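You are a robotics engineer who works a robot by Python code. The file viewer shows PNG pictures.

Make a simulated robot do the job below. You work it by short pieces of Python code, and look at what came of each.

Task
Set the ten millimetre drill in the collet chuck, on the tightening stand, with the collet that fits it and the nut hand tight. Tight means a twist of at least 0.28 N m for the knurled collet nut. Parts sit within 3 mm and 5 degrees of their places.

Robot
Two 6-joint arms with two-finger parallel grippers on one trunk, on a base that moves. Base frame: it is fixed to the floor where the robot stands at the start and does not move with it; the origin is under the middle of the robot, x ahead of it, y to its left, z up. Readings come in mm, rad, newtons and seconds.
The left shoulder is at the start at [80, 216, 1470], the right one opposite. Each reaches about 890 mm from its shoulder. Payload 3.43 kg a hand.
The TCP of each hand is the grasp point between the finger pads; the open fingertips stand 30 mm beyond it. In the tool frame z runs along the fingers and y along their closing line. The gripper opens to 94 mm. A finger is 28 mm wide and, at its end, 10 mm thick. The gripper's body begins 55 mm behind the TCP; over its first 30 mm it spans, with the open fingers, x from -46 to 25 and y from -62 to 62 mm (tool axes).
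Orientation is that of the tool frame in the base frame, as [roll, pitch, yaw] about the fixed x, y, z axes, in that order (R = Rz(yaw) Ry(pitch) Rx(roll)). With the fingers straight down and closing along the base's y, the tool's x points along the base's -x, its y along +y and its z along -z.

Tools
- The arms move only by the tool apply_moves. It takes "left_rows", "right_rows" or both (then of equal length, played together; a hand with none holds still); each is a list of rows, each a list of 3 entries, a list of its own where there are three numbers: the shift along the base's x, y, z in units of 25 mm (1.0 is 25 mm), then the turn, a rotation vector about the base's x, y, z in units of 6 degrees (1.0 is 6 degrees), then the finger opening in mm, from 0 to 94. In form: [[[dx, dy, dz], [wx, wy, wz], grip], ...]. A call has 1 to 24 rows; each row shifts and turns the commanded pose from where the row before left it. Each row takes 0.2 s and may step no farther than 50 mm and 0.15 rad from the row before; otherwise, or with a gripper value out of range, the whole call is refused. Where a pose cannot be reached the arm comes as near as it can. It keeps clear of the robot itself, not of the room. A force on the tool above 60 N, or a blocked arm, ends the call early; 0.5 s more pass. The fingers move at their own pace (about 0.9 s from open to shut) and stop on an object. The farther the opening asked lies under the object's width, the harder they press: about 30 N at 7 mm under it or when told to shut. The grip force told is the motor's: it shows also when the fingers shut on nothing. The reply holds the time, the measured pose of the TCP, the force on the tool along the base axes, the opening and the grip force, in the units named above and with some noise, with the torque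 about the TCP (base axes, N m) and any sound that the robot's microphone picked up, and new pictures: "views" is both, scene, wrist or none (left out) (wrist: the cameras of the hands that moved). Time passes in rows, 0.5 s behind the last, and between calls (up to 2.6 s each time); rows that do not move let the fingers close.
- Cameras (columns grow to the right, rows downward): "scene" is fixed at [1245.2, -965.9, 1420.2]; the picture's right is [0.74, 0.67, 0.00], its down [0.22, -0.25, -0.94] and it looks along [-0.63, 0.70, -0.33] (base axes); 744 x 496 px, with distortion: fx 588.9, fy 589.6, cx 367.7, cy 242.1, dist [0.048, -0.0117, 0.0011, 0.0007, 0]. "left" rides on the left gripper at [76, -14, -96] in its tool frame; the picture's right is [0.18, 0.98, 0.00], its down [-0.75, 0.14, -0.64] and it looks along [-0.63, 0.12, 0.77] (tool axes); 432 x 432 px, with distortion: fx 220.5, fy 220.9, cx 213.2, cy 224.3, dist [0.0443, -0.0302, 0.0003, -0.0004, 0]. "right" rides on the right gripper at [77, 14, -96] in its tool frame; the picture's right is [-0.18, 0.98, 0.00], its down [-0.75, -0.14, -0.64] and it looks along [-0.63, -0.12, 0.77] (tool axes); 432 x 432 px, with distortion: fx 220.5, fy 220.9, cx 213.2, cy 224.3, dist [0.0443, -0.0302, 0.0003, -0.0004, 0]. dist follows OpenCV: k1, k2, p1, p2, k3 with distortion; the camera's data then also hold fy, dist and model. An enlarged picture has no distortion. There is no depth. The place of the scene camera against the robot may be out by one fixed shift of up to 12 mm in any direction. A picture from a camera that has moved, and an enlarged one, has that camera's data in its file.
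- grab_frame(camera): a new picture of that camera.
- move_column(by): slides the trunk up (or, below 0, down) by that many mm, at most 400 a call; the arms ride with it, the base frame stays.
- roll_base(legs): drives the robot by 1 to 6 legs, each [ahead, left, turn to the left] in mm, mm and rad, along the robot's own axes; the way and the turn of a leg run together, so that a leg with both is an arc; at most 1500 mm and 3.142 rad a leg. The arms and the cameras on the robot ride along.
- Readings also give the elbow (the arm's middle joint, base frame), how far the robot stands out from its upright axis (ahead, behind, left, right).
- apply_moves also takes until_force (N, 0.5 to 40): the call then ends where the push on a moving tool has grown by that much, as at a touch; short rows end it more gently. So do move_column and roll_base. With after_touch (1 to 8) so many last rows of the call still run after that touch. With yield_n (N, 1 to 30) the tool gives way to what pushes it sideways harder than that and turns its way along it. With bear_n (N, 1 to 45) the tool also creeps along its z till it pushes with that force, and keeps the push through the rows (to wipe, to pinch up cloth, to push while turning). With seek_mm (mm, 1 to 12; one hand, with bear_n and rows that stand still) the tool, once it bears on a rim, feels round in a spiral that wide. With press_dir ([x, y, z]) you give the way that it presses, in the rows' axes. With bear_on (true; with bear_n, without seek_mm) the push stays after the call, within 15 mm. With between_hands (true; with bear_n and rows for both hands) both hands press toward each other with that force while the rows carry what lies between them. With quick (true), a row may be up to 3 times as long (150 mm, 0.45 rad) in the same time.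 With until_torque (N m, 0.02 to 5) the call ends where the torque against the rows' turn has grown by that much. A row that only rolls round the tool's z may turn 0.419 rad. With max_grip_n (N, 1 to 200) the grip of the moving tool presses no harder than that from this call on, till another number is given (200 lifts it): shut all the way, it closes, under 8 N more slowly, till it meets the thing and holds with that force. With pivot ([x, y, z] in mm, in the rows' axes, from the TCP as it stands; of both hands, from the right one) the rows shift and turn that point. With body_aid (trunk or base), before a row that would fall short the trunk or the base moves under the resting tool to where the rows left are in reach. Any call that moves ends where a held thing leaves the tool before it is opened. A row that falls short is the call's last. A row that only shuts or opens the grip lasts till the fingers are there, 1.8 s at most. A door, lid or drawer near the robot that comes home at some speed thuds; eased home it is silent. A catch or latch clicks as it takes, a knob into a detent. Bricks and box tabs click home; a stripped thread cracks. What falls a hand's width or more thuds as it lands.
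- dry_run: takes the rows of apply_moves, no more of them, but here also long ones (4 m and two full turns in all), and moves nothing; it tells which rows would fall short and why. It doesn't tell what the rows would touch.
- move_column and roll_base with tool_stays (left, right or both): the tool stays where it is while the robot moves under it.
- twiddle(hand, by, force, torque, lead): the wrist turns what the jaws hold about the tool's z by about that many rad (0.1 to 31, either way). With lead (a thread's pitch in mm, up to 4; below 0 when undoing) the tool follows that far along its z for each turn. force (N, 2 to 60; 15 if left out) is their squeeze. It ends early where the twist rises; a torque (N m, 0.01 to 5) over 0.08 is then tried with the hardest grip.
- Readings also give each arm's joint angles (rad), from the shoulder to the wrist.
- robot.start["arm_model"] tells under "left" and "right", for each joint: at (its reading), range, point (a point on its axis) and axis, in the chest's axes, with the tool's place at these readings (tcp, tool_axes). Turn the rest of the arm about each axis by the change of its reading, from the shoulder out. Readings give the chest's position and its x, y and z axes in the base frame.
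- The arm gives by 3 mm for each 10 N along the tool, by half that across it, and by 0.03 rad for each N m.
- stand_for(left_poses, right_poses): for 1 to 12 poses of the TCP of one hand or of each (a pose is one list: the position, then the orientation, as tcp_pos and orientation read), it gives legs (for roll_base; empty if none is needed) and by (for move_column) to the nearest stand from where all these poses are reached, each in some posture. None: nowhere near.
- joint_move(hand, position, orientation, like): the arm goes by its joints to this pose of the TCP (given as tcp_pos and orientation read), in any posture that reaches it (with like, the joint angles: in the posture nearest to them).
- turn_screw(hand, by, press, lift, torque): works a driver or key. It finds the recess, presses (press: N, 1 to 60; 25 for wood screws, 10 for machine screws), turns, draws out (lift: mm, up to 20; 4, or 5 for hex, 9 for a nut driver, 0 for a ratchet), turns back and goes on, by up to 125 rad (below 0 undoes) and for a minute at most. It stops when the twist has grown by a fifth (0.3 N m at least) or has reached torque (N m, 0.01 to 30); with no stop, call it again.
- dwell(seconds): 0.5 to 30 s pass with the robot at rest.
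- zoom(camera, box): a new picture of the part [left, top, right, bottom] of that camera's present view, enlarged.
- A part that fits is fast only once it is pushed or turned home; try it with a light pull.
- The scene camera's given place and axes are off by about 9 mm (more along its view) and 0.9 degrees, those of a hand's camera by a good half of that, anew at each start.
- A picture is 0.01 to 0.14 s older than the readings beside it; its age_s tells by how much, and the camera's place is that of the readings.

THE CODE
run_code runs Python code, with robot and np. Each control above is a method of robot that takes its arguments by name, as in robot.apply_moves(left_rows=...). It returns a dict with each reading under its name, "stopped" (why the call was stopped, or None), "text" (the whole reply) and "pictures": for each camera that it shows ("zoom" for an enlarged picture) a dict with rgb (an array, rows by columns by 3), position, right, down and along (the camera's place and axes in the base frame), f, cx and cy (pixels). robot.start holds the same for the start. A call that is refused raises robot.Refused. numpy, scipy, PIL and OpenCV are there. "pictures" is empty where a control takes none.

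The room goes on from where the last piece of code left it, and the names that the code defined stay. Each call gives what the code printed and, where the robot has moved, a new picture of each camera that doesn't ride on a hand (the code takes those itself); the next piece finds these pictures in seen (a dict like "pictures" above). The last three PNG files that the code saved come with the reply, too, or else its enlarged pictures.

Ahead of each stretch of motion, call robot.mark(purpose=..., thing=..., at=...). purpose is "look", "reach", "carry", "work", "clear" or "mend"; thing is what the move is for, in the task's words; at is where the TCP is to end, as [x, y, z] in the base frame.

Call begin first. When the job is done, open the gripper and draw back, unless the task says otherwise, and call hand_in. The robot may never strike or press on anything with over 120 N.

Request:
begin()

```text
The code runs in /workdir/runs/start0.
time: 0.0
left_tcp_pos: [491.5, 127.6, 998.8]
left_orientation: [-3.14, 0.001, -3.141]
left_wrist_force: [0.5, -0.7, -0.2]
left_moment: [0.0, 0.03, 0.02]
left_grip_width: 93.9
left_finger_force: 0.0
left_joint angles: [-0.211, 0.211, 0.0, 1.733, 0.0, -1.944, 0.211]
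left_elbow: [189.5, 191.7, 1123.5]
right_tcp_pos: [461.4, -703.9, 1000.7]
right_orientation: [-3.141, 0.0, -3.141]
right_wrist_force: [0.4, -0.5, 0.1]
right_moment: [0.0, 0.02, -0.03]
right_grip_width: 94.0
right_finger_force: 0.1
right_joint angles: [0.908, 0.906, 0.0, 0.559, 0.0, -1.464, -0.908]
right_elbow: [270.0, -459.5, 1275.2]
trunk travel left (down, up): [-801.0, 39.0]
robot x, y, heading: [-1.4, 2.3, -0.0]
stands out: [538.0, 332.0, 304.0, 766.0]
chest position: [1.0, -0.2, 1471.3]
chest axes: [[1.0, 0.0, -0.0002], [0.0, 1.0, 0.0001], [0.0002, -0.0001, 1.0]]
at 0 s; pictures: scene
```

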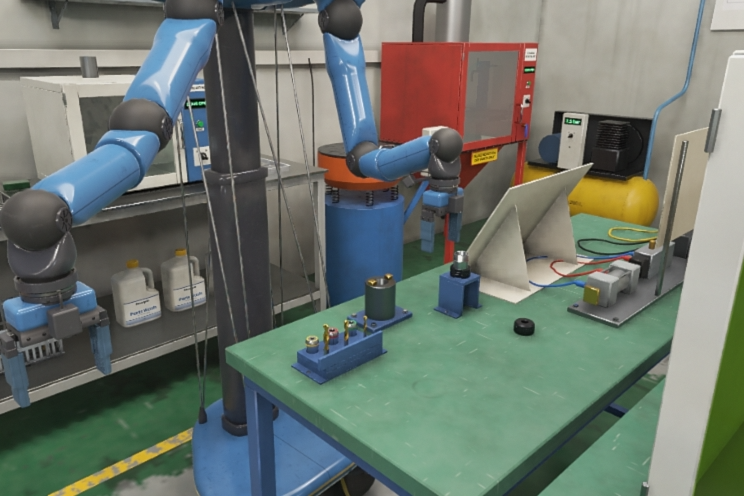

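```python
from PIL import Image
print(robot.start.keys())
print(robot.start['arm_model'])
def save(p,name):
    Image.fromarray(p['rgb']).save(name)
z1=robot.zoom(camera='scene',box=[280,290,400,390])['pictures']['zoom']
z2=robot.zoom(camera='scene',box=[340,250,440,340])['pictures']['zoom']
z3=robot.zoom(camera='scene',box=[420,235,550,350])['pictures']['zoom']
save(z1,'z1.png');save(z2,'z2.png');save(z3,'z3.png')
print({k:v for k,v in z1.items() if k!='rgb'}, z1['rgb'].shape)
```

```text
dict_keys(['stopped', 'text', 'time', 'left_tcp_pos', 'left_orientation', 'left_wrist_force', 'left_moment', 'left_grip_width', 'left_finger_force', 'left_joint angles', 'left_elbow', 'right_tcp_pos', 'right_orientation', 'right_wrist_force', 'right_moment', 'right_grip_width', 'right_finger_force', 'right_joint angles', 'right_elbow', 'trunk travel left (down, up)', 'robot x, y, heading', 'stands out', 'chest position', 'chest axes', 'pictures', 'arm_model'])
{'left': {'at': [-0.21171, 0.21101, 0.0, 1.73398, 0.0, -1.94499, 0.21171], 'range': [[-1.8675, 1.8675], [-1.15192, 2.16421], [0.0, 0.0], [0.03491, 2.56563], [-2.86234, 2.86234], [-2.00713, 2.00713], [-3.00197, 3.00197]], 'point': [[79.6, 215.8, 102.1], [79.7, 215.8, 0.2], [102.0, 211.0, -106.1], [189.4, 192.2, -346.4], [295.1, 169.5, -343.7], [491.6, 127.3, -264.7], [491.6, 127.3, -334.7]], 'axis': [[-0.0002, 0.0001, 1.0], [-0.2101, -0.9777, 0.0001], [0.0, 0.0, 0.0], [-0.2101, -0.9777, 0.0001], [-0.91, 0.1955, -0.3657], [-0.2101, -0.9777, 0.0], [-0.0002, 0.0001, 1.0]], 'slides': [False, False, False, False, False, False, False], 'tcp': [491.6, 127.3, -469.7], 'tool_axes': [[-1.0, 0.0, -0.0002], [0.0, 1.0, -0.0001], [0.0002, -0.0001, -1.0]]}, 'right': {'at': [0.90792, 0.90617, 0.0, 0.55851, 0.0, -1.46451, -0.90792], 'range': [[-1.8675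, 1.8675], [-1.15192, 2.16421], [0.0, 0.0], [0.03491, 2.56563], [-2.86234, 2.86234], [-2.00713, 2.00713], [-3.00197, 3.00197]], 'point': [[79.6, -215.4, 102.1], [79.7, -215.4, 0.3], [132.4, -282.9, -66.8], [269.3, -458.3, -194.1], [329.1, -534.9, -241.6], [461.3, -704.1, -264.5], [461.3, -704.1, -334.5]], 'axis': [[0.0002, -0.0001, -1.0], [-0.7882, -0.6154, -0.0001], [0.0, 0.0, 0.0], [-0.7882, -0.6154, -0.0001], [0.612, -0.7838, -0.1057], [-0.7882, -0.6154, 0.0], [0.0003, -0.0003, -1.0]], 'slides': [False, False, False, False, False, False, False], 'tcp': [461.3, -704.2, -469.5], 'tool_axes': [[-1.0, 0.0, -0.0003], [0.0, 1.0, -0.0003], [0.0003, -0.0003, -1.0]]}}
{'position': array([1245.2, -965.9, 1420.2]), 'right': array([0.745, 0.667, 0.   ]), 'down': array([ 0.2215, -0.2474, -0.9432]), 'along': array([-0.6292,  0.7028, -0.3321]), 'f': 2965.2, 'cx': 511.2, 'cy': -240.6, 'age_s': 0.124} (500, 744, 3)
at 0 s; pictures: z1.png, z2.png, z3.png
```

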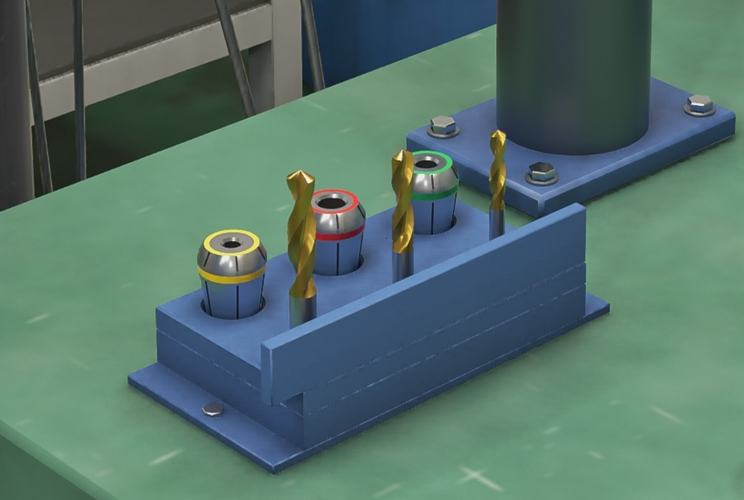

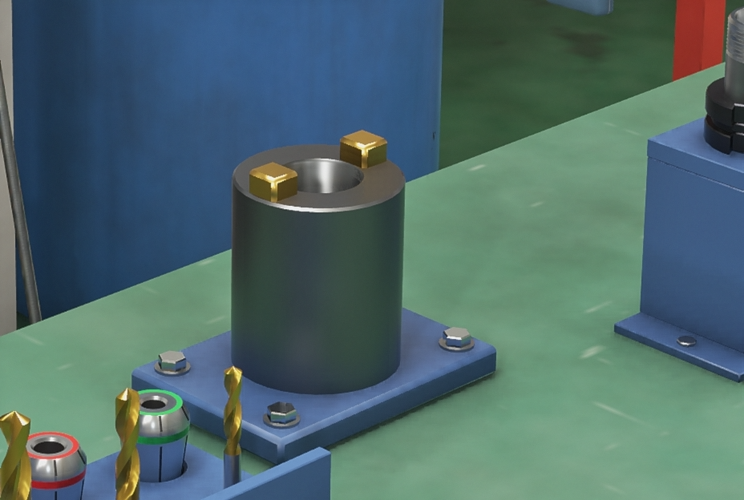

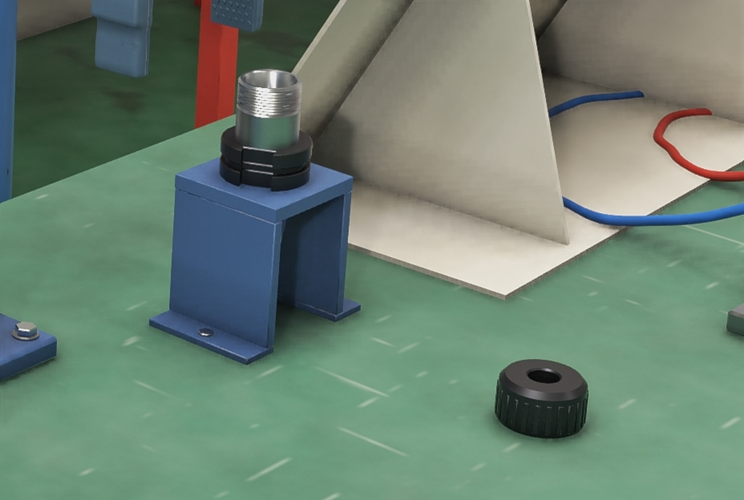

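```python
L0=robot.grab_frame(camera='left')['pictures']['left']
R0=robot.grab_frame(camera='right')['pictures']['right']
S0=robot.grab_frame(camera='scene')['pictures']['scene']
def info(p): return {k:v for k,v in p.items() if k!='rgb'}
print(info(L0));print(info(R0));print(info(S0))
Image.fromarray(L0['rgb']).resize((864,864),Image.LANCZOS).save('l.png')
Image.fromarray(R0['rgb']).resize((864,864),Image.LANCZOS).save('r.png')
Image.fromarray(S0['rgb']).resize((1488,992),Image.LANCZOS).save('s.png')
```

```text
{'position': array([ 414.8,  111.7, 1094.8]), 'right': array([-0.1849,  0.9828, -0.0012]), 'down': array([0.7529, 0.1424, 0.6425]), 'along': array([ 0.6316,  0.1179, -0.7663]), 'f': 220.5, 'cx': 213.2, 'cy': 224.3, 'fy': 220.9, 'dist': array([ 0.0443, -0.0302,  0.0003, -0.0004,  0.    ]), 'model': 'radial', 'age_s': 0.044}
{'position': array([ 384.6, -689.5, 1095.8]), 'right': array([ 1.823e-01,  9.832e-01, -6.000e-04]), 'down': array([ 0.7534, -0.1392,  0.6427]), 'along': array([ 0.6318, -0.1176, -0.7661]), 'f': 220.5, 'cx': 213.2, 'cy': 224.3, 'fy': 220.9, 'dist': array([ 0.0443, -0.0302,  0.0003, -0.0004,  0.    ]), 'model': 'radial', 'age_s': 0.047}
{'position': array([1245.2, -965.9, 1420.2]), 'right': array([0.745, 0.667, 0.   ]), 'down': array([ 0.2215, -0.2474, -0.9432]), 'along': array([-0.6292,  0.7028, -0.3321]), 'f': 588.9, 'cx': 367.7, 'cy': 242.1, 'fy': 589.6, 'dist': array([ 0.048 , -0.0117,  0.0011,  0.0007,  0.    ]), 'model': 'radial', 'age_s': 0.124}
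at 0 s; pictures: l.png, r.png, s.png
```

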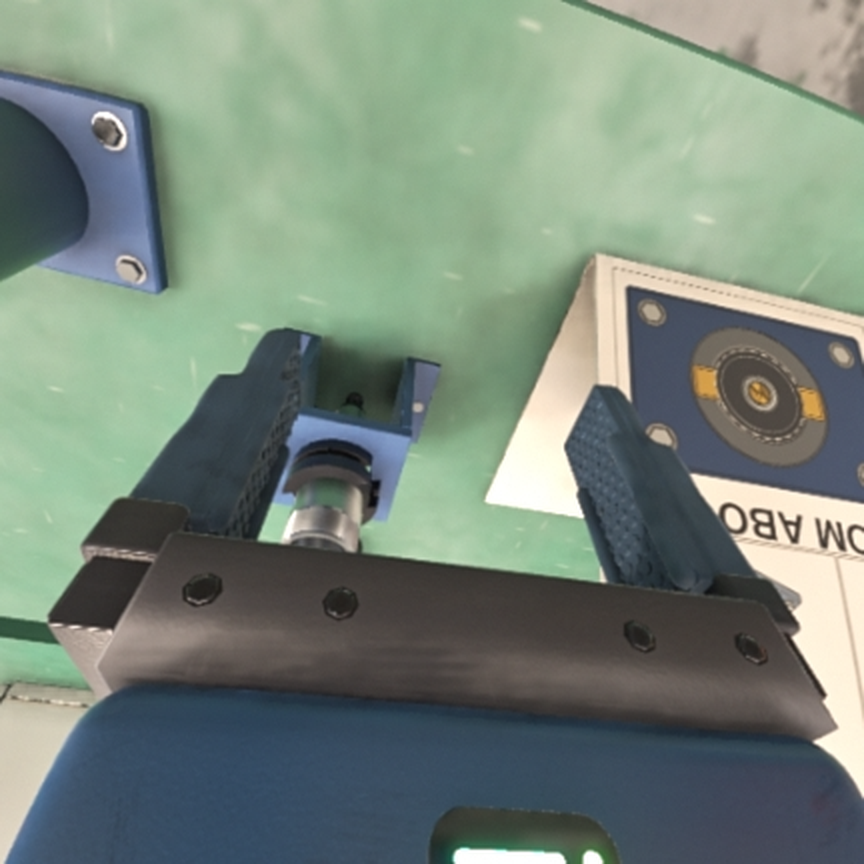

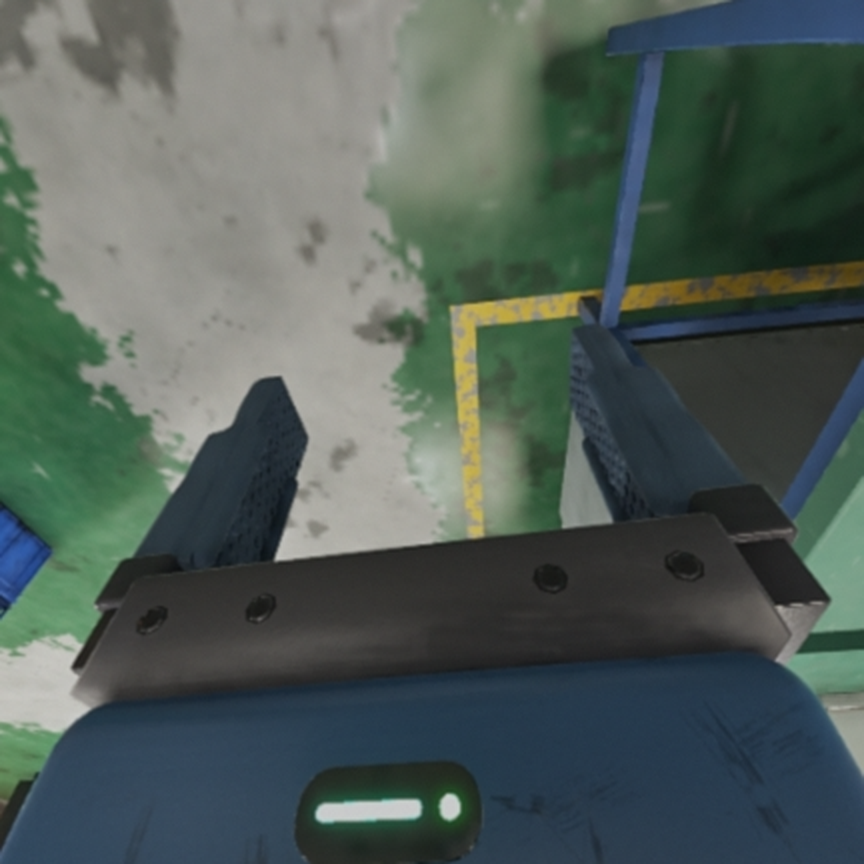

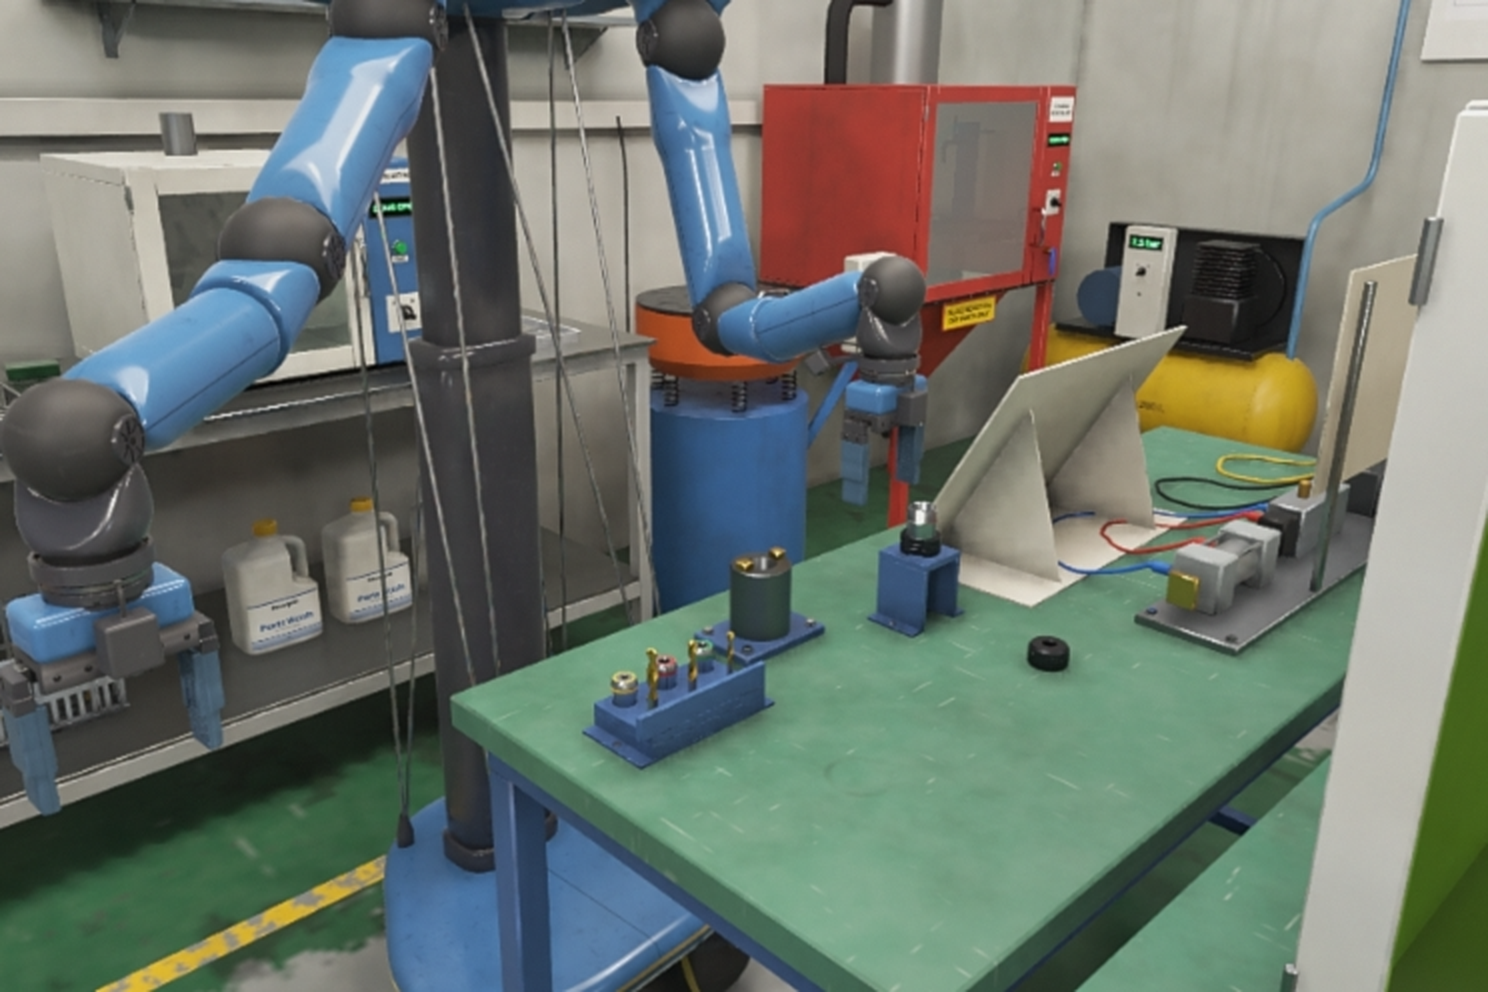

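```python
def zoom(cam,box,name=None,rot=False):
    p=robot.zoom(camera=cam,box=[float(b) for b in box])['pictures']['zoom']
    if name:
        im=Image.fromarray(p['rgb'])
        if rot: im=im.rotate(180)
        im.save(name)
    return p
a=zoom('left',[230,110,432,330],'a.png',True)
Lz_chuck0=zoom('left',[120,160,240,280],'b.png')
Lz_stand0=zoom('left',[0,20,130,160],'c.png')
print(info(Lz_chuck0),Lz_chuck0['rgb'].shape,info(Lz_stand0))
```

```text
{'position': array([ 414.8,  111.7, 1094.8]), 'right': array([-0.1849,  0.9828, -0.0012]), 'down': array([0.7529, 0.1424, 0.6425]), 'along': array([ 0.6316,  0.1179, -0.7663]), 'f': 798.0, 'cx': 334.8, 'cy': 231.3, 'age_s': 0.044} (432, 432, 3) {'position': array([ 414.8,  111.7, 1094.8]), 'right': array([-0.1849,  0.9828, -0.0012]), 'down': array([0.7529, 0.1424, 0.6425]), 'along': array([ 0.6316,  0.1179, -0.7663]), 'f': 654.5, 'cx': 661.1, 'cy': 619.6, 'age_s': 0.044}
at 0 s; pictures: a.png, b.png, c.png
```

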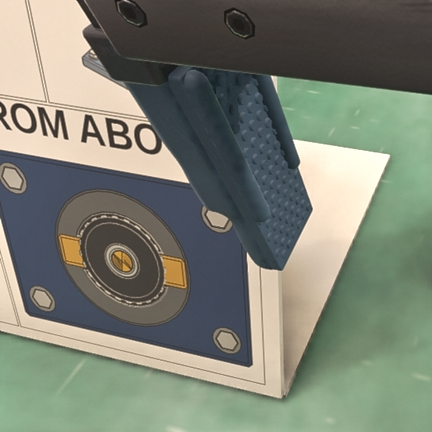

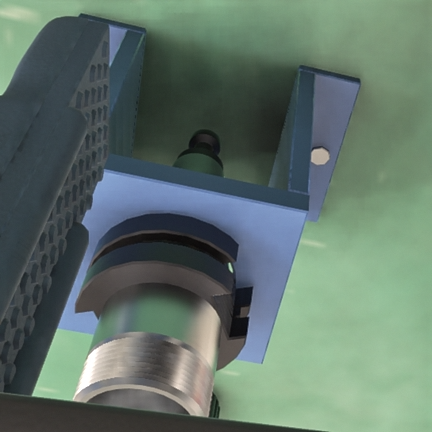

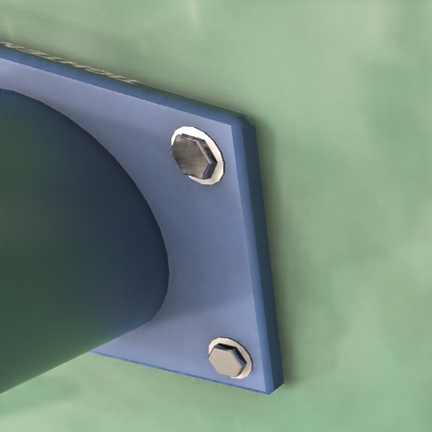

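```python
import cv2
from scipy.spatial.transform import Rotation as Rot
np.set_printoptions(precision=3,suppress=True)
def ray(p,u,v):
    if 'dist' in p and p['dist'] is not None:
        K=np.array([[p['f'],0,p['cx']],[0,p.get('fy',p['f']),p['cy']],[0,0,1]])
        x,y=cv2.undistortPoints(np.array([[[u,v]]],float),K,np.array(p['dist'],float))[0,0]
    else:
        x,y=(u-p['cx'])/p['f'],(v-p['cy'])/p['f']
    d=x*np.array(p['right'])+y*np.array(p['down'])+np.array(p['along'])
    return np.array(p['position'],float),d/np.linalg.norm(d)
def proj(p,X):
    X=np.atleast_2d(np.array(X,float))-p['position']
    M=np.linalg.inv(np.array([p['right'],p['down'],p['along']]).T)
    c=X@M.T
    x=c[:,0]/c[:,2];y=c[:,1]/c[:,2]
    if 'dist' in p and p['dist'] is not None:
        k1,k2,p1,p2,k3=p['dist'];r2=x*x+y*y
        s=1+k1*r2+k2*r2*r2+k3*r2**3
        x,y=x*s+2*p1*x*y+p2*(r2+2*x*x),y*s+p1*(r2+2*y*y)+2*p2*x*y
    return np.stack([x*p['f']+p['cx'],y*p.get('fy',p['f'])+p['cy']],1)
def tri(*rays):
    A=np.zeros((3,3));b=np.zeros(3)
    for o,d in rays:
        M=np.eye(3)-np.outer(d,d);A+=M;b+=M@o
    X=np.linalg.solve(A,b)
    return X,[round(float(np.linalg.norm(np.cross(X-o,d))),1) for o,d in rays]
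def onz(p,u,v,z):
    o,d=ray(p,u,v);return o+d*(z-o[2])/d[2]
# stand bolt (+x,+y)
print(tri(ray(z2,456,333),ray(Lz_stand0,226,360)))
# plate corner +x+y top
print(tri(ray(z2,496,349),ray(Lz_stand0,270,393)))
# rack top corners: (+x,+y)
print(tri(ray(z3,353,177),ray(Lz_chuck0,262,363)))
# card base corner (+x,-y)
print(tri(ray(z3,505,296),ray(L0,243,251)))
for z in (800,820,840):
    print(z,onz(S0,226,348,z),onz(S0,582,213,z),onz(S0,524,331,z),onz(z1,275,470,z),onz(z1,128,378,z),onz(z1,609,305,z))
```

```text
(array([523.479, -32.938, 847.757]), [2.2, 2.2])
(array([536.262, -22.823, 841.379]), [2.5, 2.5])
(array([619.082, 121.46 , 912.81 ]), [7.0, 7.0])
(array([668.98 , 205.598, 833.349]), [9.2, 9.2])
800 [ 293.717 -348.151  800.   ] [ 440.244 1109.37   800.   ] [722.203 136.696 800.   ] [ 539.073 -309.869  800.   ] [ 448.63  -303.344  800.   ] [ 553.588 -132.739  800.   ]
820 [ 324.4   -368.072  820.   ] [ 466.202 1042.448  820.   ] [739.068 101.14  820.   ] [ 561.844 -331.024  820.   ] [ 474.317 -324.71   820.   ] [ 575.891 -159.606  820.   ]
840 [ 355.083 -387.993  840.   ] [492.16  975.525 840.   ] [755.934  65.584 840.   ] [ 584.615 -352.18   840.   ] [ 500.005 -346.075  840.   ] [ 598.194 -186.474  840.   ]
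at 0 s; pictures: none, as the robot has not moved
```

```python
import time, pickle
t=time.time()
sz_col=zoom('scene',[298,312,362,355],'a.png')
sz_chuck=zoom('scene',[425,243,495,290],'b.png')
sz_nut=zoom('scene',[495,308,555,348],'c.png')
print(time.time()-t)
for p in (sz_col,sz_chuck,sz_nut): print(p['f'],p['cx'],p['cy'],p['rgb'].shape)
print('card near bottom corner',onz(L0,297.5,127,835))
o,d=ray(S0,509,187);print(o+d*(195-o[1])/d[1]); zt=(o+d*(195-o[1])/d[1])[2]
print(onz(S0,593,163,zt))
print(robot.stand_for(left_poses=[[750,80,860,np.pi,0,np.pi],[490,-90,1080,np.pi,0,np.pi],[590,90,960,np.pi,0,np.pi]],right_poses=[[520,-280,900,np.pi,0,np.pi],[490,-90,1100,np.pi,0,np.pi]])['text'])
```

```text
3.9612855911254883
6855.1 810.0 -810.2 (500, 744, 3)
6284.2 -610.9 -9.6 (500, 744, 3)
7369.5 -1585.5 -817.8 (500, 744, 3)
card near bottom corner [472.751 217.843 835.   ]
[ 626.687  195.    1100.036]
[ 661.895  568.404 1100.036]
legs: None
by: None
at 0 s; pictures: scene, a.png, b.png, c.png
```

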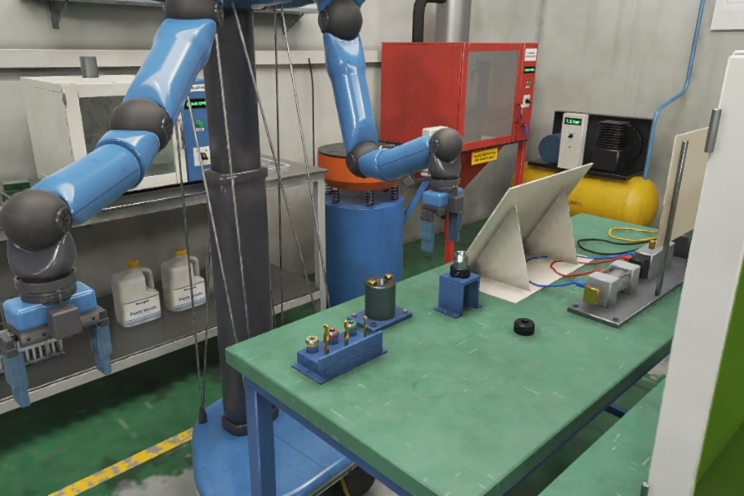

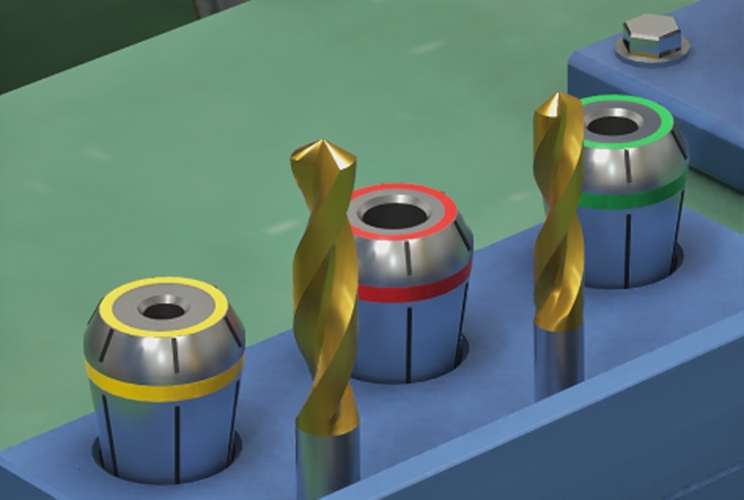

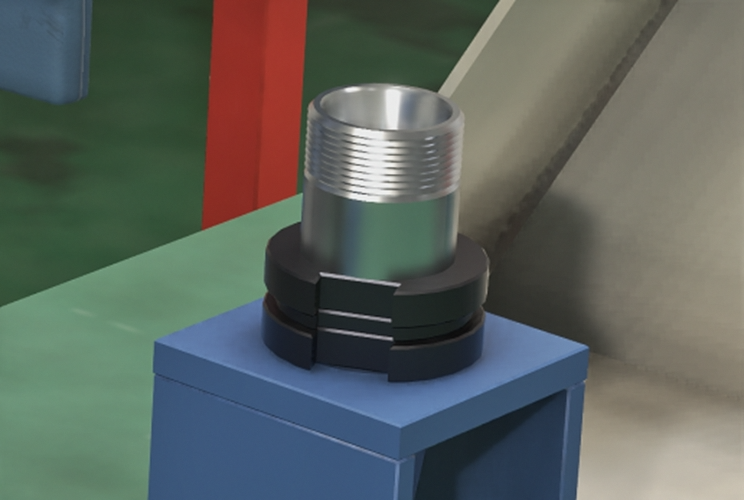

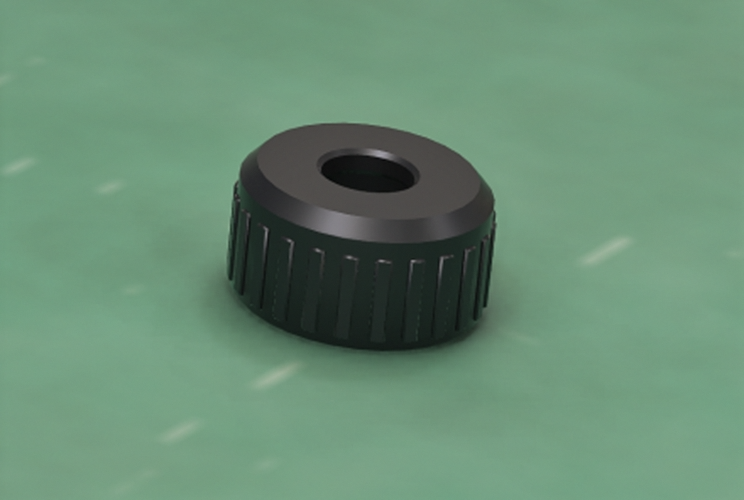

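```python
AM=robot.start['arm_model']
def fk(hand,q):
    m=AM[hand];R=np.eye(3);t=np.zeros(3);pts=[]
    for i in range(7):
        a=np.array(m['axis'][i]);p=np.array(m['point'][i])
        pts.append(R@p+t)
        if np.linalg.norm(a)<.5: continue
        Ri=Rot.from_rotvec(a/np.linalg.norm(a)*(q[i]-m['at'][i])).as_matrix()
        t=R@(p-Ri@p)+t;R=R@Ri
    return R@np.array(m['tcp'])+t,R@np.array(m['tool_axes']).T,np.array(pts)
tab={}
for q2 in np.arange(-1.1,2.16,0.02):
    for q4 in np.arange(0.04,2.56,0.02):
        if abs(q2+q4)>2.0: continue
        p,R,_=fk('left',[0,q2,0,q4,0,-(q2+q4),0])
        tab.setdefault(int(round(p[2]/20)*20),[]).append(p[0]-80)
for k in sorted(tab):
    if k>-700: print(k,round(min(tab[k])),round(max(tab[k])))
for nm,p,u,v,z in [('chuck top',sz_chuck,386,108,972),('nut top',sz_nut,368,170,856),('stand top',z2,319,176,925),('red',sz_col,395,212,890),('drill',sz_col,323,141,925)]:
    print(nm,onz(p,u,v,z))
```

```text
-680 -500 501
-660 -518 519
-640 -535 533
-620 -551 550
-600 -564 565
-580 -578 577
-560 -588 589
-540 -599 601
-520 -602 611
-500 -4 620
-480 2 630
-460 80 638
-440 125 645
-420 487 652
-400 518 658
-380 547 663
-360 568 668
-340 582 672
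-320 600 675
-300 613 678
-280 624 680
-260 637 682
-240 646 683
-220 651 684
-200 657 684
-180 662 684
-160 666 683
-140 669 681
-120 670 679
-100 670 677
-80 668 674
-60 663 670
-40 659 665
-20 653 660
0 648 655
20 640 648
40 634 640
60 630 630
chuck top [595.653  64.388 972.   ]
nut top [750.52   75.623 856.   ]
stand top [495.805 -88.071 925.   ]
red [ 525.991 -264.348  890.   ]
drill [ 548.471 -301.586  925.   ]
at 0 s; pictures: none, as the robot has not moved
```

```python
def Rm(o): return Rot.from_euler('xyz',o).as_matrix()
r=robot.grab_frame(camera='left'); print(r.keys()); print(r['text'])
V={}
def mosaic(cam,name,box=None,k=3):
    W,H=(744,496) if cam=='scene' else (432,432)
    f0,cx0,cy0=(588.9,367.7,242.1) if cam=='scene' else (220.5,213.2,224.3)
    if box is None: box=[0,0,W,H]
    tw,th=W/k,H/k
    nx=max(1,int(np.ceil((box[2]-box[0]-tw)/(tw*0.9)-1e-6))+1);ny=max(1,int(np.ceil((box[3]-box[1]-th)/(th*0.9)-1e-6))+1)
    F=f0*k;CX=(cx0-box[0])*k;CY=(cy0-box[1])*k
    w,h=int((box[2]-box[0])*k),int((box[3]-box[1])*k)
    acc=np.zeros((h,w,3),np.float32);ws=np.zeros((h,w),np.float32);P=[]
    for y in np.linspace(box[1],max(box[1],box[3]-th),ny):
        for x in np.linspace(box[0],max(box[0],box[2]-tw),nx):
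            p=zoom(cam,[x,y,min(W,x+tw),min(H,y+th)]);P.append(p)
            s=F/p['f'];A=np.array([[s,0,CX-s*p['cx']],[0,s,CY-s*p['cy']]])
            hh,ww=p['rgb'].shape[:2]
            wt=np.minimum.outer(np.minimum(np.arange(hh),np.arange(hh)[::-1]),np.minimum(np.arange(ww),np.arange(ww)[::-1])).astype(np.float32)
            wt=cv2.warpAffine(np.clip(wt,0,25),A,(w,h))
            acc+=cv2.warpAffine(p['rgb'].astype(np.float32),A,(w,h),flags=cv2.INTER_CUBIC,borderMode=cv2.BORDER_REPLICATE)*wt[...,None];ws+=wt
    out=dict(rgb=np.clip(acc/np.maximum(ws,1e-6)[...,None],0,255).astype(np.uint8),f=F,cx=CX,cy=CY,cam=cam)
    for kk in ('position','right','down','along'): out[kk]=np.mean([p[kk] for p in P],0)
    out['sd']=np.std([p['position'] for p in P],0)
    V[name]=out
    return out
m=mosaic('left','L0',[0,0,432,330]);print(info(m));save(m,'a.png')
m=mosaic('scene','S0',[215,120,620,400],k=5);print(info(m));save(m,'b.png')
m=mosaic('scene','S0r',[0,270,130,420],k=5);save(m,'c.png')
```

```text
dict_keys(['stopped', 'text', 'taken', 'pictures'])
taken
{'f': 661.5, 'cx': 639.5999999999999, 'cy': 672.9000000000001, 'cam': 'left', 'position': array([ 414.8,  111.7, 1094.8]), 'right': array([-0.185,  0.983, -0.001]), 'down': array([0.753, 0.142, 0.642]), 'along': array([ 0.632,  0.118, -0.766]), 'sd': array([0., 0., 0.])}
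{'f': 2944.5, 'cx': 763.5, 'cy': 610.5, 'cam': 'scene', 'position': array([1245.2, -965.9, 1420.2]), 'right': array([0.745, 0.667, 0.   ]), 'down': array([ 0.221, -0.247, -0.943]), 'along': array([-0.629,  0.703, -0.332]), 'sd': array([0., 0., 0.])}
at 0 s; pictures: a.png, c.png
```

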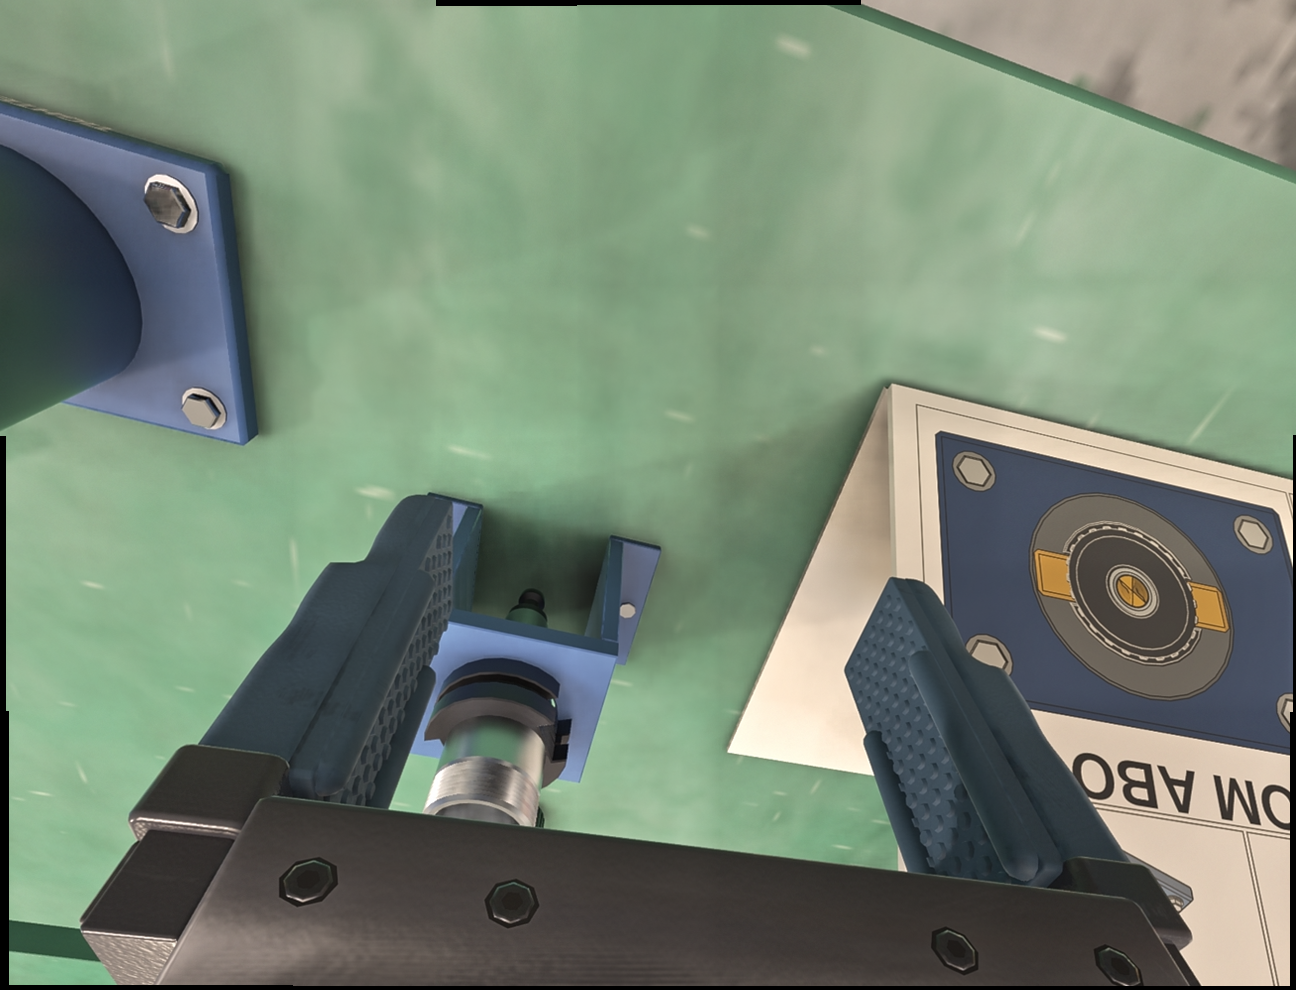

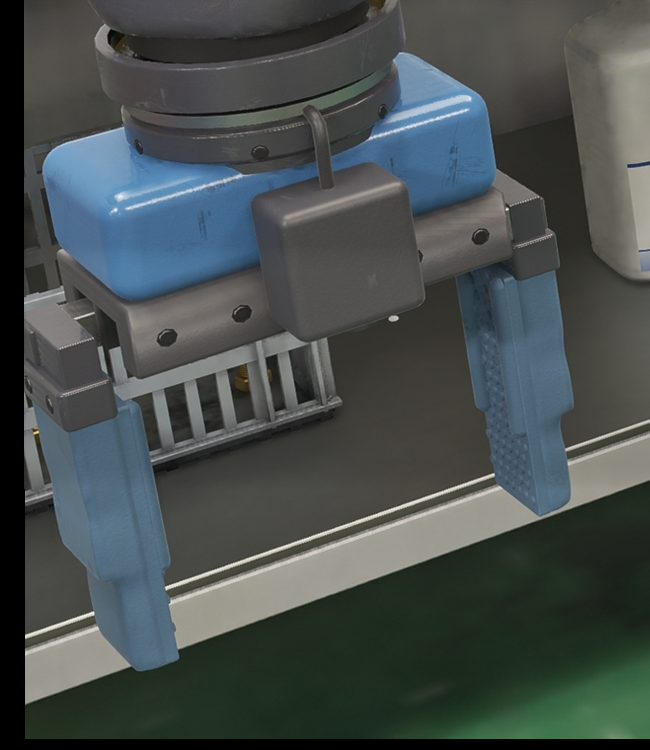

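View /workdir/runs/start0/b.png

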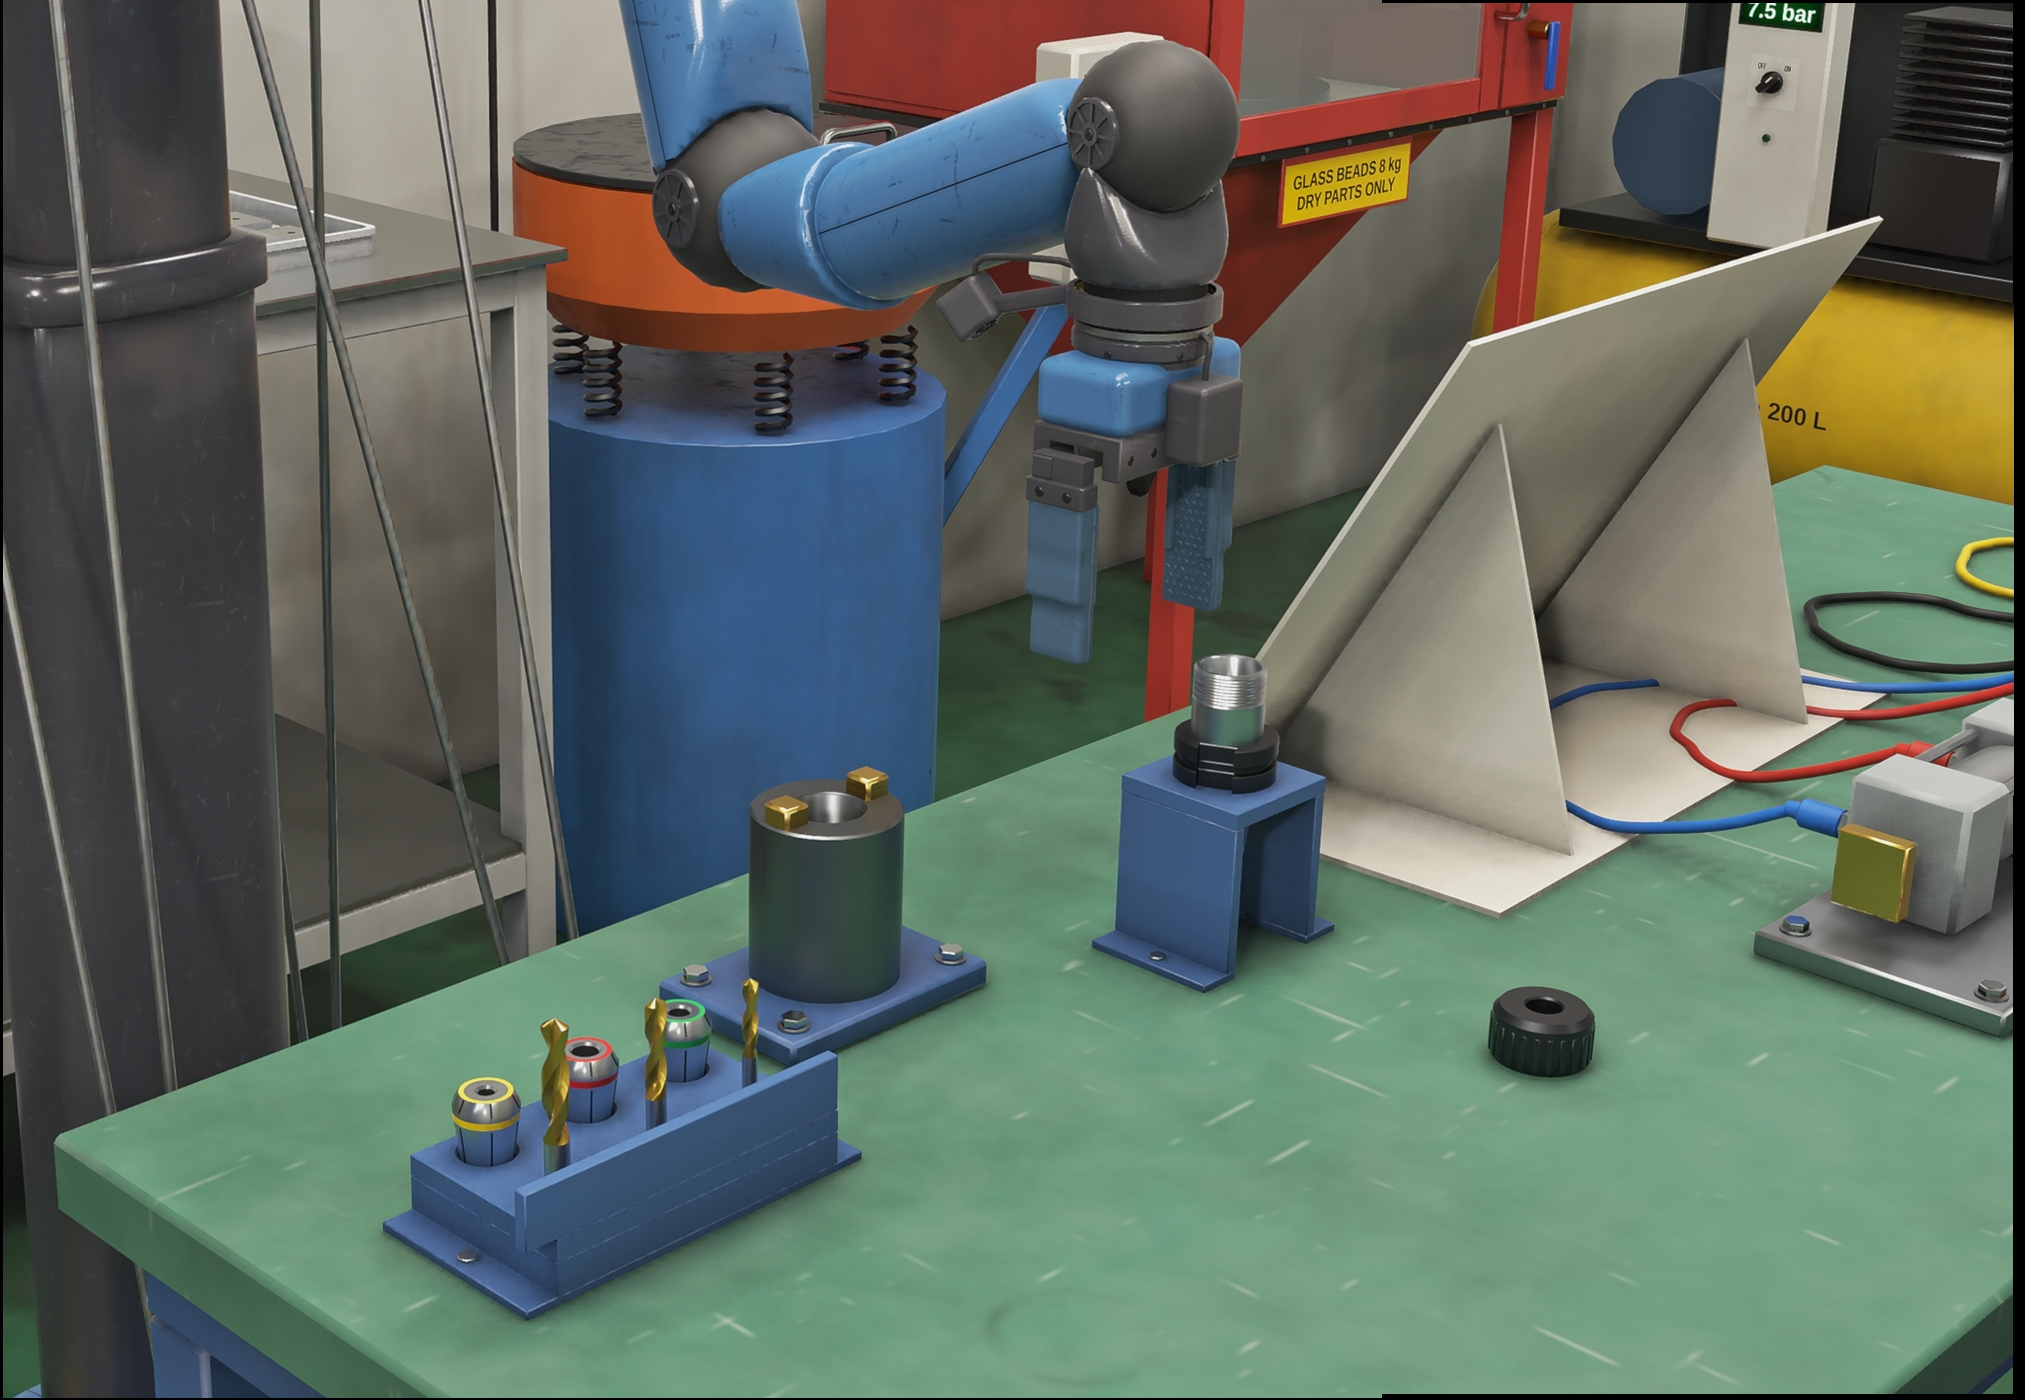

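```python
st=robot.start
ST={'0':st}
def T(s,hand,pts): return np.array(s[hand+'_tcp_pos'])+np.atleast_2d(np.array(pts,float))@Rm(s[hand+'_orientation']).T
tips=[[14,-57,30],[-14,-57,30],[14,-47,30],[-14,-47,30],[14,47,30],[-14,47,30],[14,57,30],[-14,57,30]]
print(np.c_[tips,proj(V['S0'],T(st,'left',tips))])
print(proj(V['S0'],T(st,'left',[[76,-14,-96],[0,0,-205],[0,0,0]])))
print(np.c_[tips,proj(V['S0r'],T(st,'right',tips))])
print(np.c_[tips,proj(V['L0'],T(st,'left',tips))])
def crop(p,box,name,s=3,pts=None,grid=20,lines=None):
    x0,y0,x1,y1=[int(b) for b in box]
    A=np.array([[s,0,-s*x0],[0,s,-s*y0]],float)
    im=cv2.warpAffine(p['rgb'],A,(int((x1-x0)*s),int((y1-y0)*s)),flags=cv2.INTER_CUBIC)
    if grid:
        for x in range((x0//grid+1)*grid,x1,grid):
            cv2.line(im,(int((x-x0)*s),0),(int((x-x0)*s),8),(255,255,0),1);cv2.putText(im,str(x),(int((x-x0)*s)-14,20),0,0.38,(255,255,0),1)
        for y in range((y0//grid+1)*grid,y1,grid):
            cv2.line(im,(0,int((y-y0)*s)),(8,int((y-y0)*s)),(255,255,0),1);cv2.putText(im,str(y),(10,int((y-y0)*s)+4),0,0.38,(255,255,0),1)
    if pts is not None:
        for u,v in pts:
            if abs(u)<1e4 and abs(v)<1e4: cv2.circle(im,(int(round((u-x0)*s*16)),int(round((v-y0)*s*16))),20,(255,0,255),-1,cv2.LINE_AA,4)
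    if name: Image.fromarray(im).save(name)
    return im
```

```text
[[  14.     -57.      30.    1021.817  608.867]
 [ -14.     -57.      30.    1070.949  622.373]
 [  14.     -47.      30.    1034.834  603.58 ]
 [ -14.     -47.      30.    1083.881  616.946]
 [  14.      47.      30.    1150.959  556.418]
 [ -14.      47.      30.    1199.159  568.574]
 [  14.      57.      30.    1162.686  551.656]
 [ -14.      57.      30.    1210.793  563.692]]
[[ 979.542  305.328]
 [1139.552   87.552]
 [1120.993  525.285]]
[[ 14.    -57.     30.    143.818 588.279]
 [-14.    -57.     30.    184.491 628.227]
 [ 14.    -47.     30.    183.142 572.833]
 [-14.    -47.     30.    224.333 612.076]
 [ 14.     47.     30.    521.649 439.871]
 [-14.     47.     30.    566.644 473.314]
 [ 14.     57.     30.    554.651 426.908]
 [-14.     57.     30.    599.954 459.81 ]]
[[ 14.    -57.     30.    378.082 473.805]
 [-14.    -57.     30.    386.182 591.142]
 [ 14.    -47.     30.    429.506 482.629]
 [-14.    -47.     30.    431.491 598.   ]
 [ 14.     47.     30.    871.33  558.447]
 [-14.     47.     30.    824.788 657.531]
 [ 14.     57.     30.    914.325 565.825]
 [-14.     57.     30.    863.448 663.383]]
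at 0 s; pictures: none, as the robot has not moved
```

```python
Rdown=np.diag([-1.,1,-1])
def Rt(yaw,tilt=0): return Rot.from_euler('z',yaw,degrees=True).as_matrix()@Rot.from_euler('y',-tilt,degrees=True).as_matrix()@Rdown
Rl=Rm(st['left_orientation']);pl=np.array(st['left_tcp_pos'])
camL=dict(p=Rl.T@(L0['position']-pl),M=Rl.T@np.array([L0['right'],L0['down'],L0['along']]).T)
Rr=Rm(st['right_orientation']);pr=np.array(st['right_tcp_pos'])
camR=dict(p=Rr.T@(R0['position']-pr),M=Rr.T@np.array([R0['right'],R0['down'],R0['along']]).T)
print(camL,camR)
mask=np.zeros((432,432),np.uint8)
for poly in ([(0,864),(100,690),(50,620),(85,530),(130,495),(215,380),(270,328),(300,335),(290,440),(258,540),(615,588),(565,445),(600,385),(620,390),(740,575),(790,590),(835,730),(864,780),(864,864)],):
    cv2.fillPoly(mask,[np.array(poly)//2],1)
c00=np.array([470,213,845.]);c10=np.array([480,590,845.]);c01=np.array([630,208,1120.])
G=np.array([c00+a*(c10-c00)+b*(c01-c00) for a in np.linspace(0.03,.97,20) for b in np.linspace(0.03,.97,16) if not(a<0.35 and b<0.35)])
res=[]
for yaw in range(0,91,10):
  for tilt in range(0,61,10):
    for cx_ in (300,340,380,415):
      for cy_ in (110,160,220,280):
       for cz in (1060,1100,1140,1180):
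        R=Rt(yaw,tilt);c=np.array([cx_,cy_,cz]);M=R@camL['M']
        p=dict(L0,position=c,right=M[:,0],down=M[:,1],along=M[:,2]);p['dist']=None
        uv=proj(p,G);ok=((G-c)@M[:,2]>0)&(uv>0).all(1)&(uv<431).all(1)
        vis=sum(mask[int(v),int(u)]==0 for u,v in uv[ok])/len(G)
        tcp=c-R@camL['p'];w=tcp-205*R[:,2]
        res.append((vis-0.0005*np.linalg.norm(tcp-pl)-0.001*yaw-0.002*tilt,vis,yaw,tilt,tcp.round(),w.round()))
res.sort(key=lambda x:-x[0])
for x in res[:25]:print(x)
```

```text
{'p': array([ 76.613, -16.008, -96.051]), 'M': array([[ 0.184, -0.754, -0.631],
       [ 0.983,  0.141,  0.119],
       [-0.001, -0.642,  0.767]])} {'p': array([ 76.791,  14.389, -95.109]), 'M': array([[-0.183, -0.753, -0.632],
       [ 0.983, -0.14 , -0.118],
       [ 0.   , -0.643,  0.766]])}
(np.float64(0.7780415582331145), np.float64(0.9856115107913669), 40, 40, array([ 462.,  200., 1156.]), array([ 361.,  115., 1313.]))
(np.float64(0.77095595091967), np.float64(0.960431654676259), 50, 30, array([ 476.,  208., 1135.]), array([ 410.,  129., 1313.]))
(np.float64(0.7662366368735499), np.float64(0.9856115107913669), 50, 40, array([ 480.,  213., 1156.]), array([ 395.,  112., 1313.]))
(np.float64(0.7648839674328614), np.float64(0.9496402877697842), 40, 30, array([ 417.,  196., 1135.]), array([ 339.,  130., 1313.]))
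(np.float64(0.7647384123693354), np.float64(0.9676258992805755), 40, 50, array([ 464.,  201., 1097.]), array([ 344.,  100., 1229.]))
(np.float64(0.7625297397066456), np.float64(0.9820143884892086), 40, 50, array([ 464.,  201., 1137.]), array([ 344.,  100., 1269.]))
(np.float64(0.7614240270429873), np.float64(0.9532374100719424), 40, 30, array([ 457.,  246., 1135.]), array([ 379.,  180., 1313.]))
(np.float64(0.7602619788870079), np.float64(0.9784172661870504), 30, 50, array([ 398.,  185., 1137.]), array([ 262.,  107., 1269.]))
(np.float64(0.758238417947372), np.float64(0.9928057553956835), 30, 50, array([ 398.,  185., 1177.]), array([ 262.,  107., 1309.]))
(np.float64(0.7581682336956519), np.float64(0.9712230215827338), 40, 40, array([ 422.,  200., 1156.]), array([ 321.,  115., 1313.]))
(np.float64(0.7579710675211707), np.float64(0.960431654676259), 50, 40, array([ 480.,  213., 1116.]), array([ 395.,  112., 1273.]))
(np.float64(0.757941753188822), np.float64(0.9784172661870504), 40, 40, array([ 462.,  250., 1156.]), array([ 361.,  165., 1313.]))
(np.float64(0.7562837736942879), np.float64(0.9532374100719424), 40, 40, array([ 422.,  200., 1116.]), array([ 321.,  115., 1273.]))
(np.float64(0.7558209097783573), np.float64(0.9460431654676259), 40, 40, array([ 462.,  200., 1116.]), array([ 361.,  115., 1273.]))
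(np.float64(0.7554506959355888), np.float64(0.9712230215827338), 40, 60, array([ 463.,  200., 1078.]), array([ 327.,   86., 1181.]))
(np.float64(0.7548855941236594), np.float64(0.9424460431654677), 50, 40, array([ 480.,  213., 1076.]), array([ 395.,  112., 1233.]))
(np.float64(0.754330386690281), np.float64(0.9856115107913669), 30, 60, array([ 397.,  185., 1118.]), array([ 243.,   96., 1221.]))
(np.float64(0.7532807556134199), np.float64(0.9712230215827338), 30, 60, array([ 397.,  185., 1078.]), array([ 243.,   96., 1181.]))
(np.float64(0.7522352322484409), np.float64(0.9568345323741008), 50, 30, array([ 476.,  258., 1135.]), array([ 410.,  179., 1313.]))
(np.float64(0.7510557627670958), np.float64(0.9568345323741008), 40, 40, array([ 462.,  250., 1116.]), array([ 361.,  165., 1273.]))
(np.float64(0.7508377581738847), np.float64(0.9568345323741008), 30, 40, array([ 396.,  184., 1156.]), array([ 282.,  118., 1313.]))
(np.float64(0.7499539813903331), np.float64(0.9280575539568345), 40, 30, array([ 457.,  196., 1135.]), array([ 379.,  130., 1313.]))
(np.float64(0.7495452958697011), np.float64(0.9748201438848921), 40, 50, array([ 424.,  201., 1137.]), array([ 304.,  100., 1269.]))
(np.float64(0.7494436095574593), np.float64(0.9424460431654677), 50, 30, array([ 441.,  208., 1135.]), array([ 375.,  129., 1313.]))
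(np.float64(0.7490667815382843), np.float64(0.9712230215827338), 50, 40, array([ 445.,  213., 1156.]), array([ 360.,  112., 1313.]))
at 0 s; pictures: none, as the robot has not moved
```

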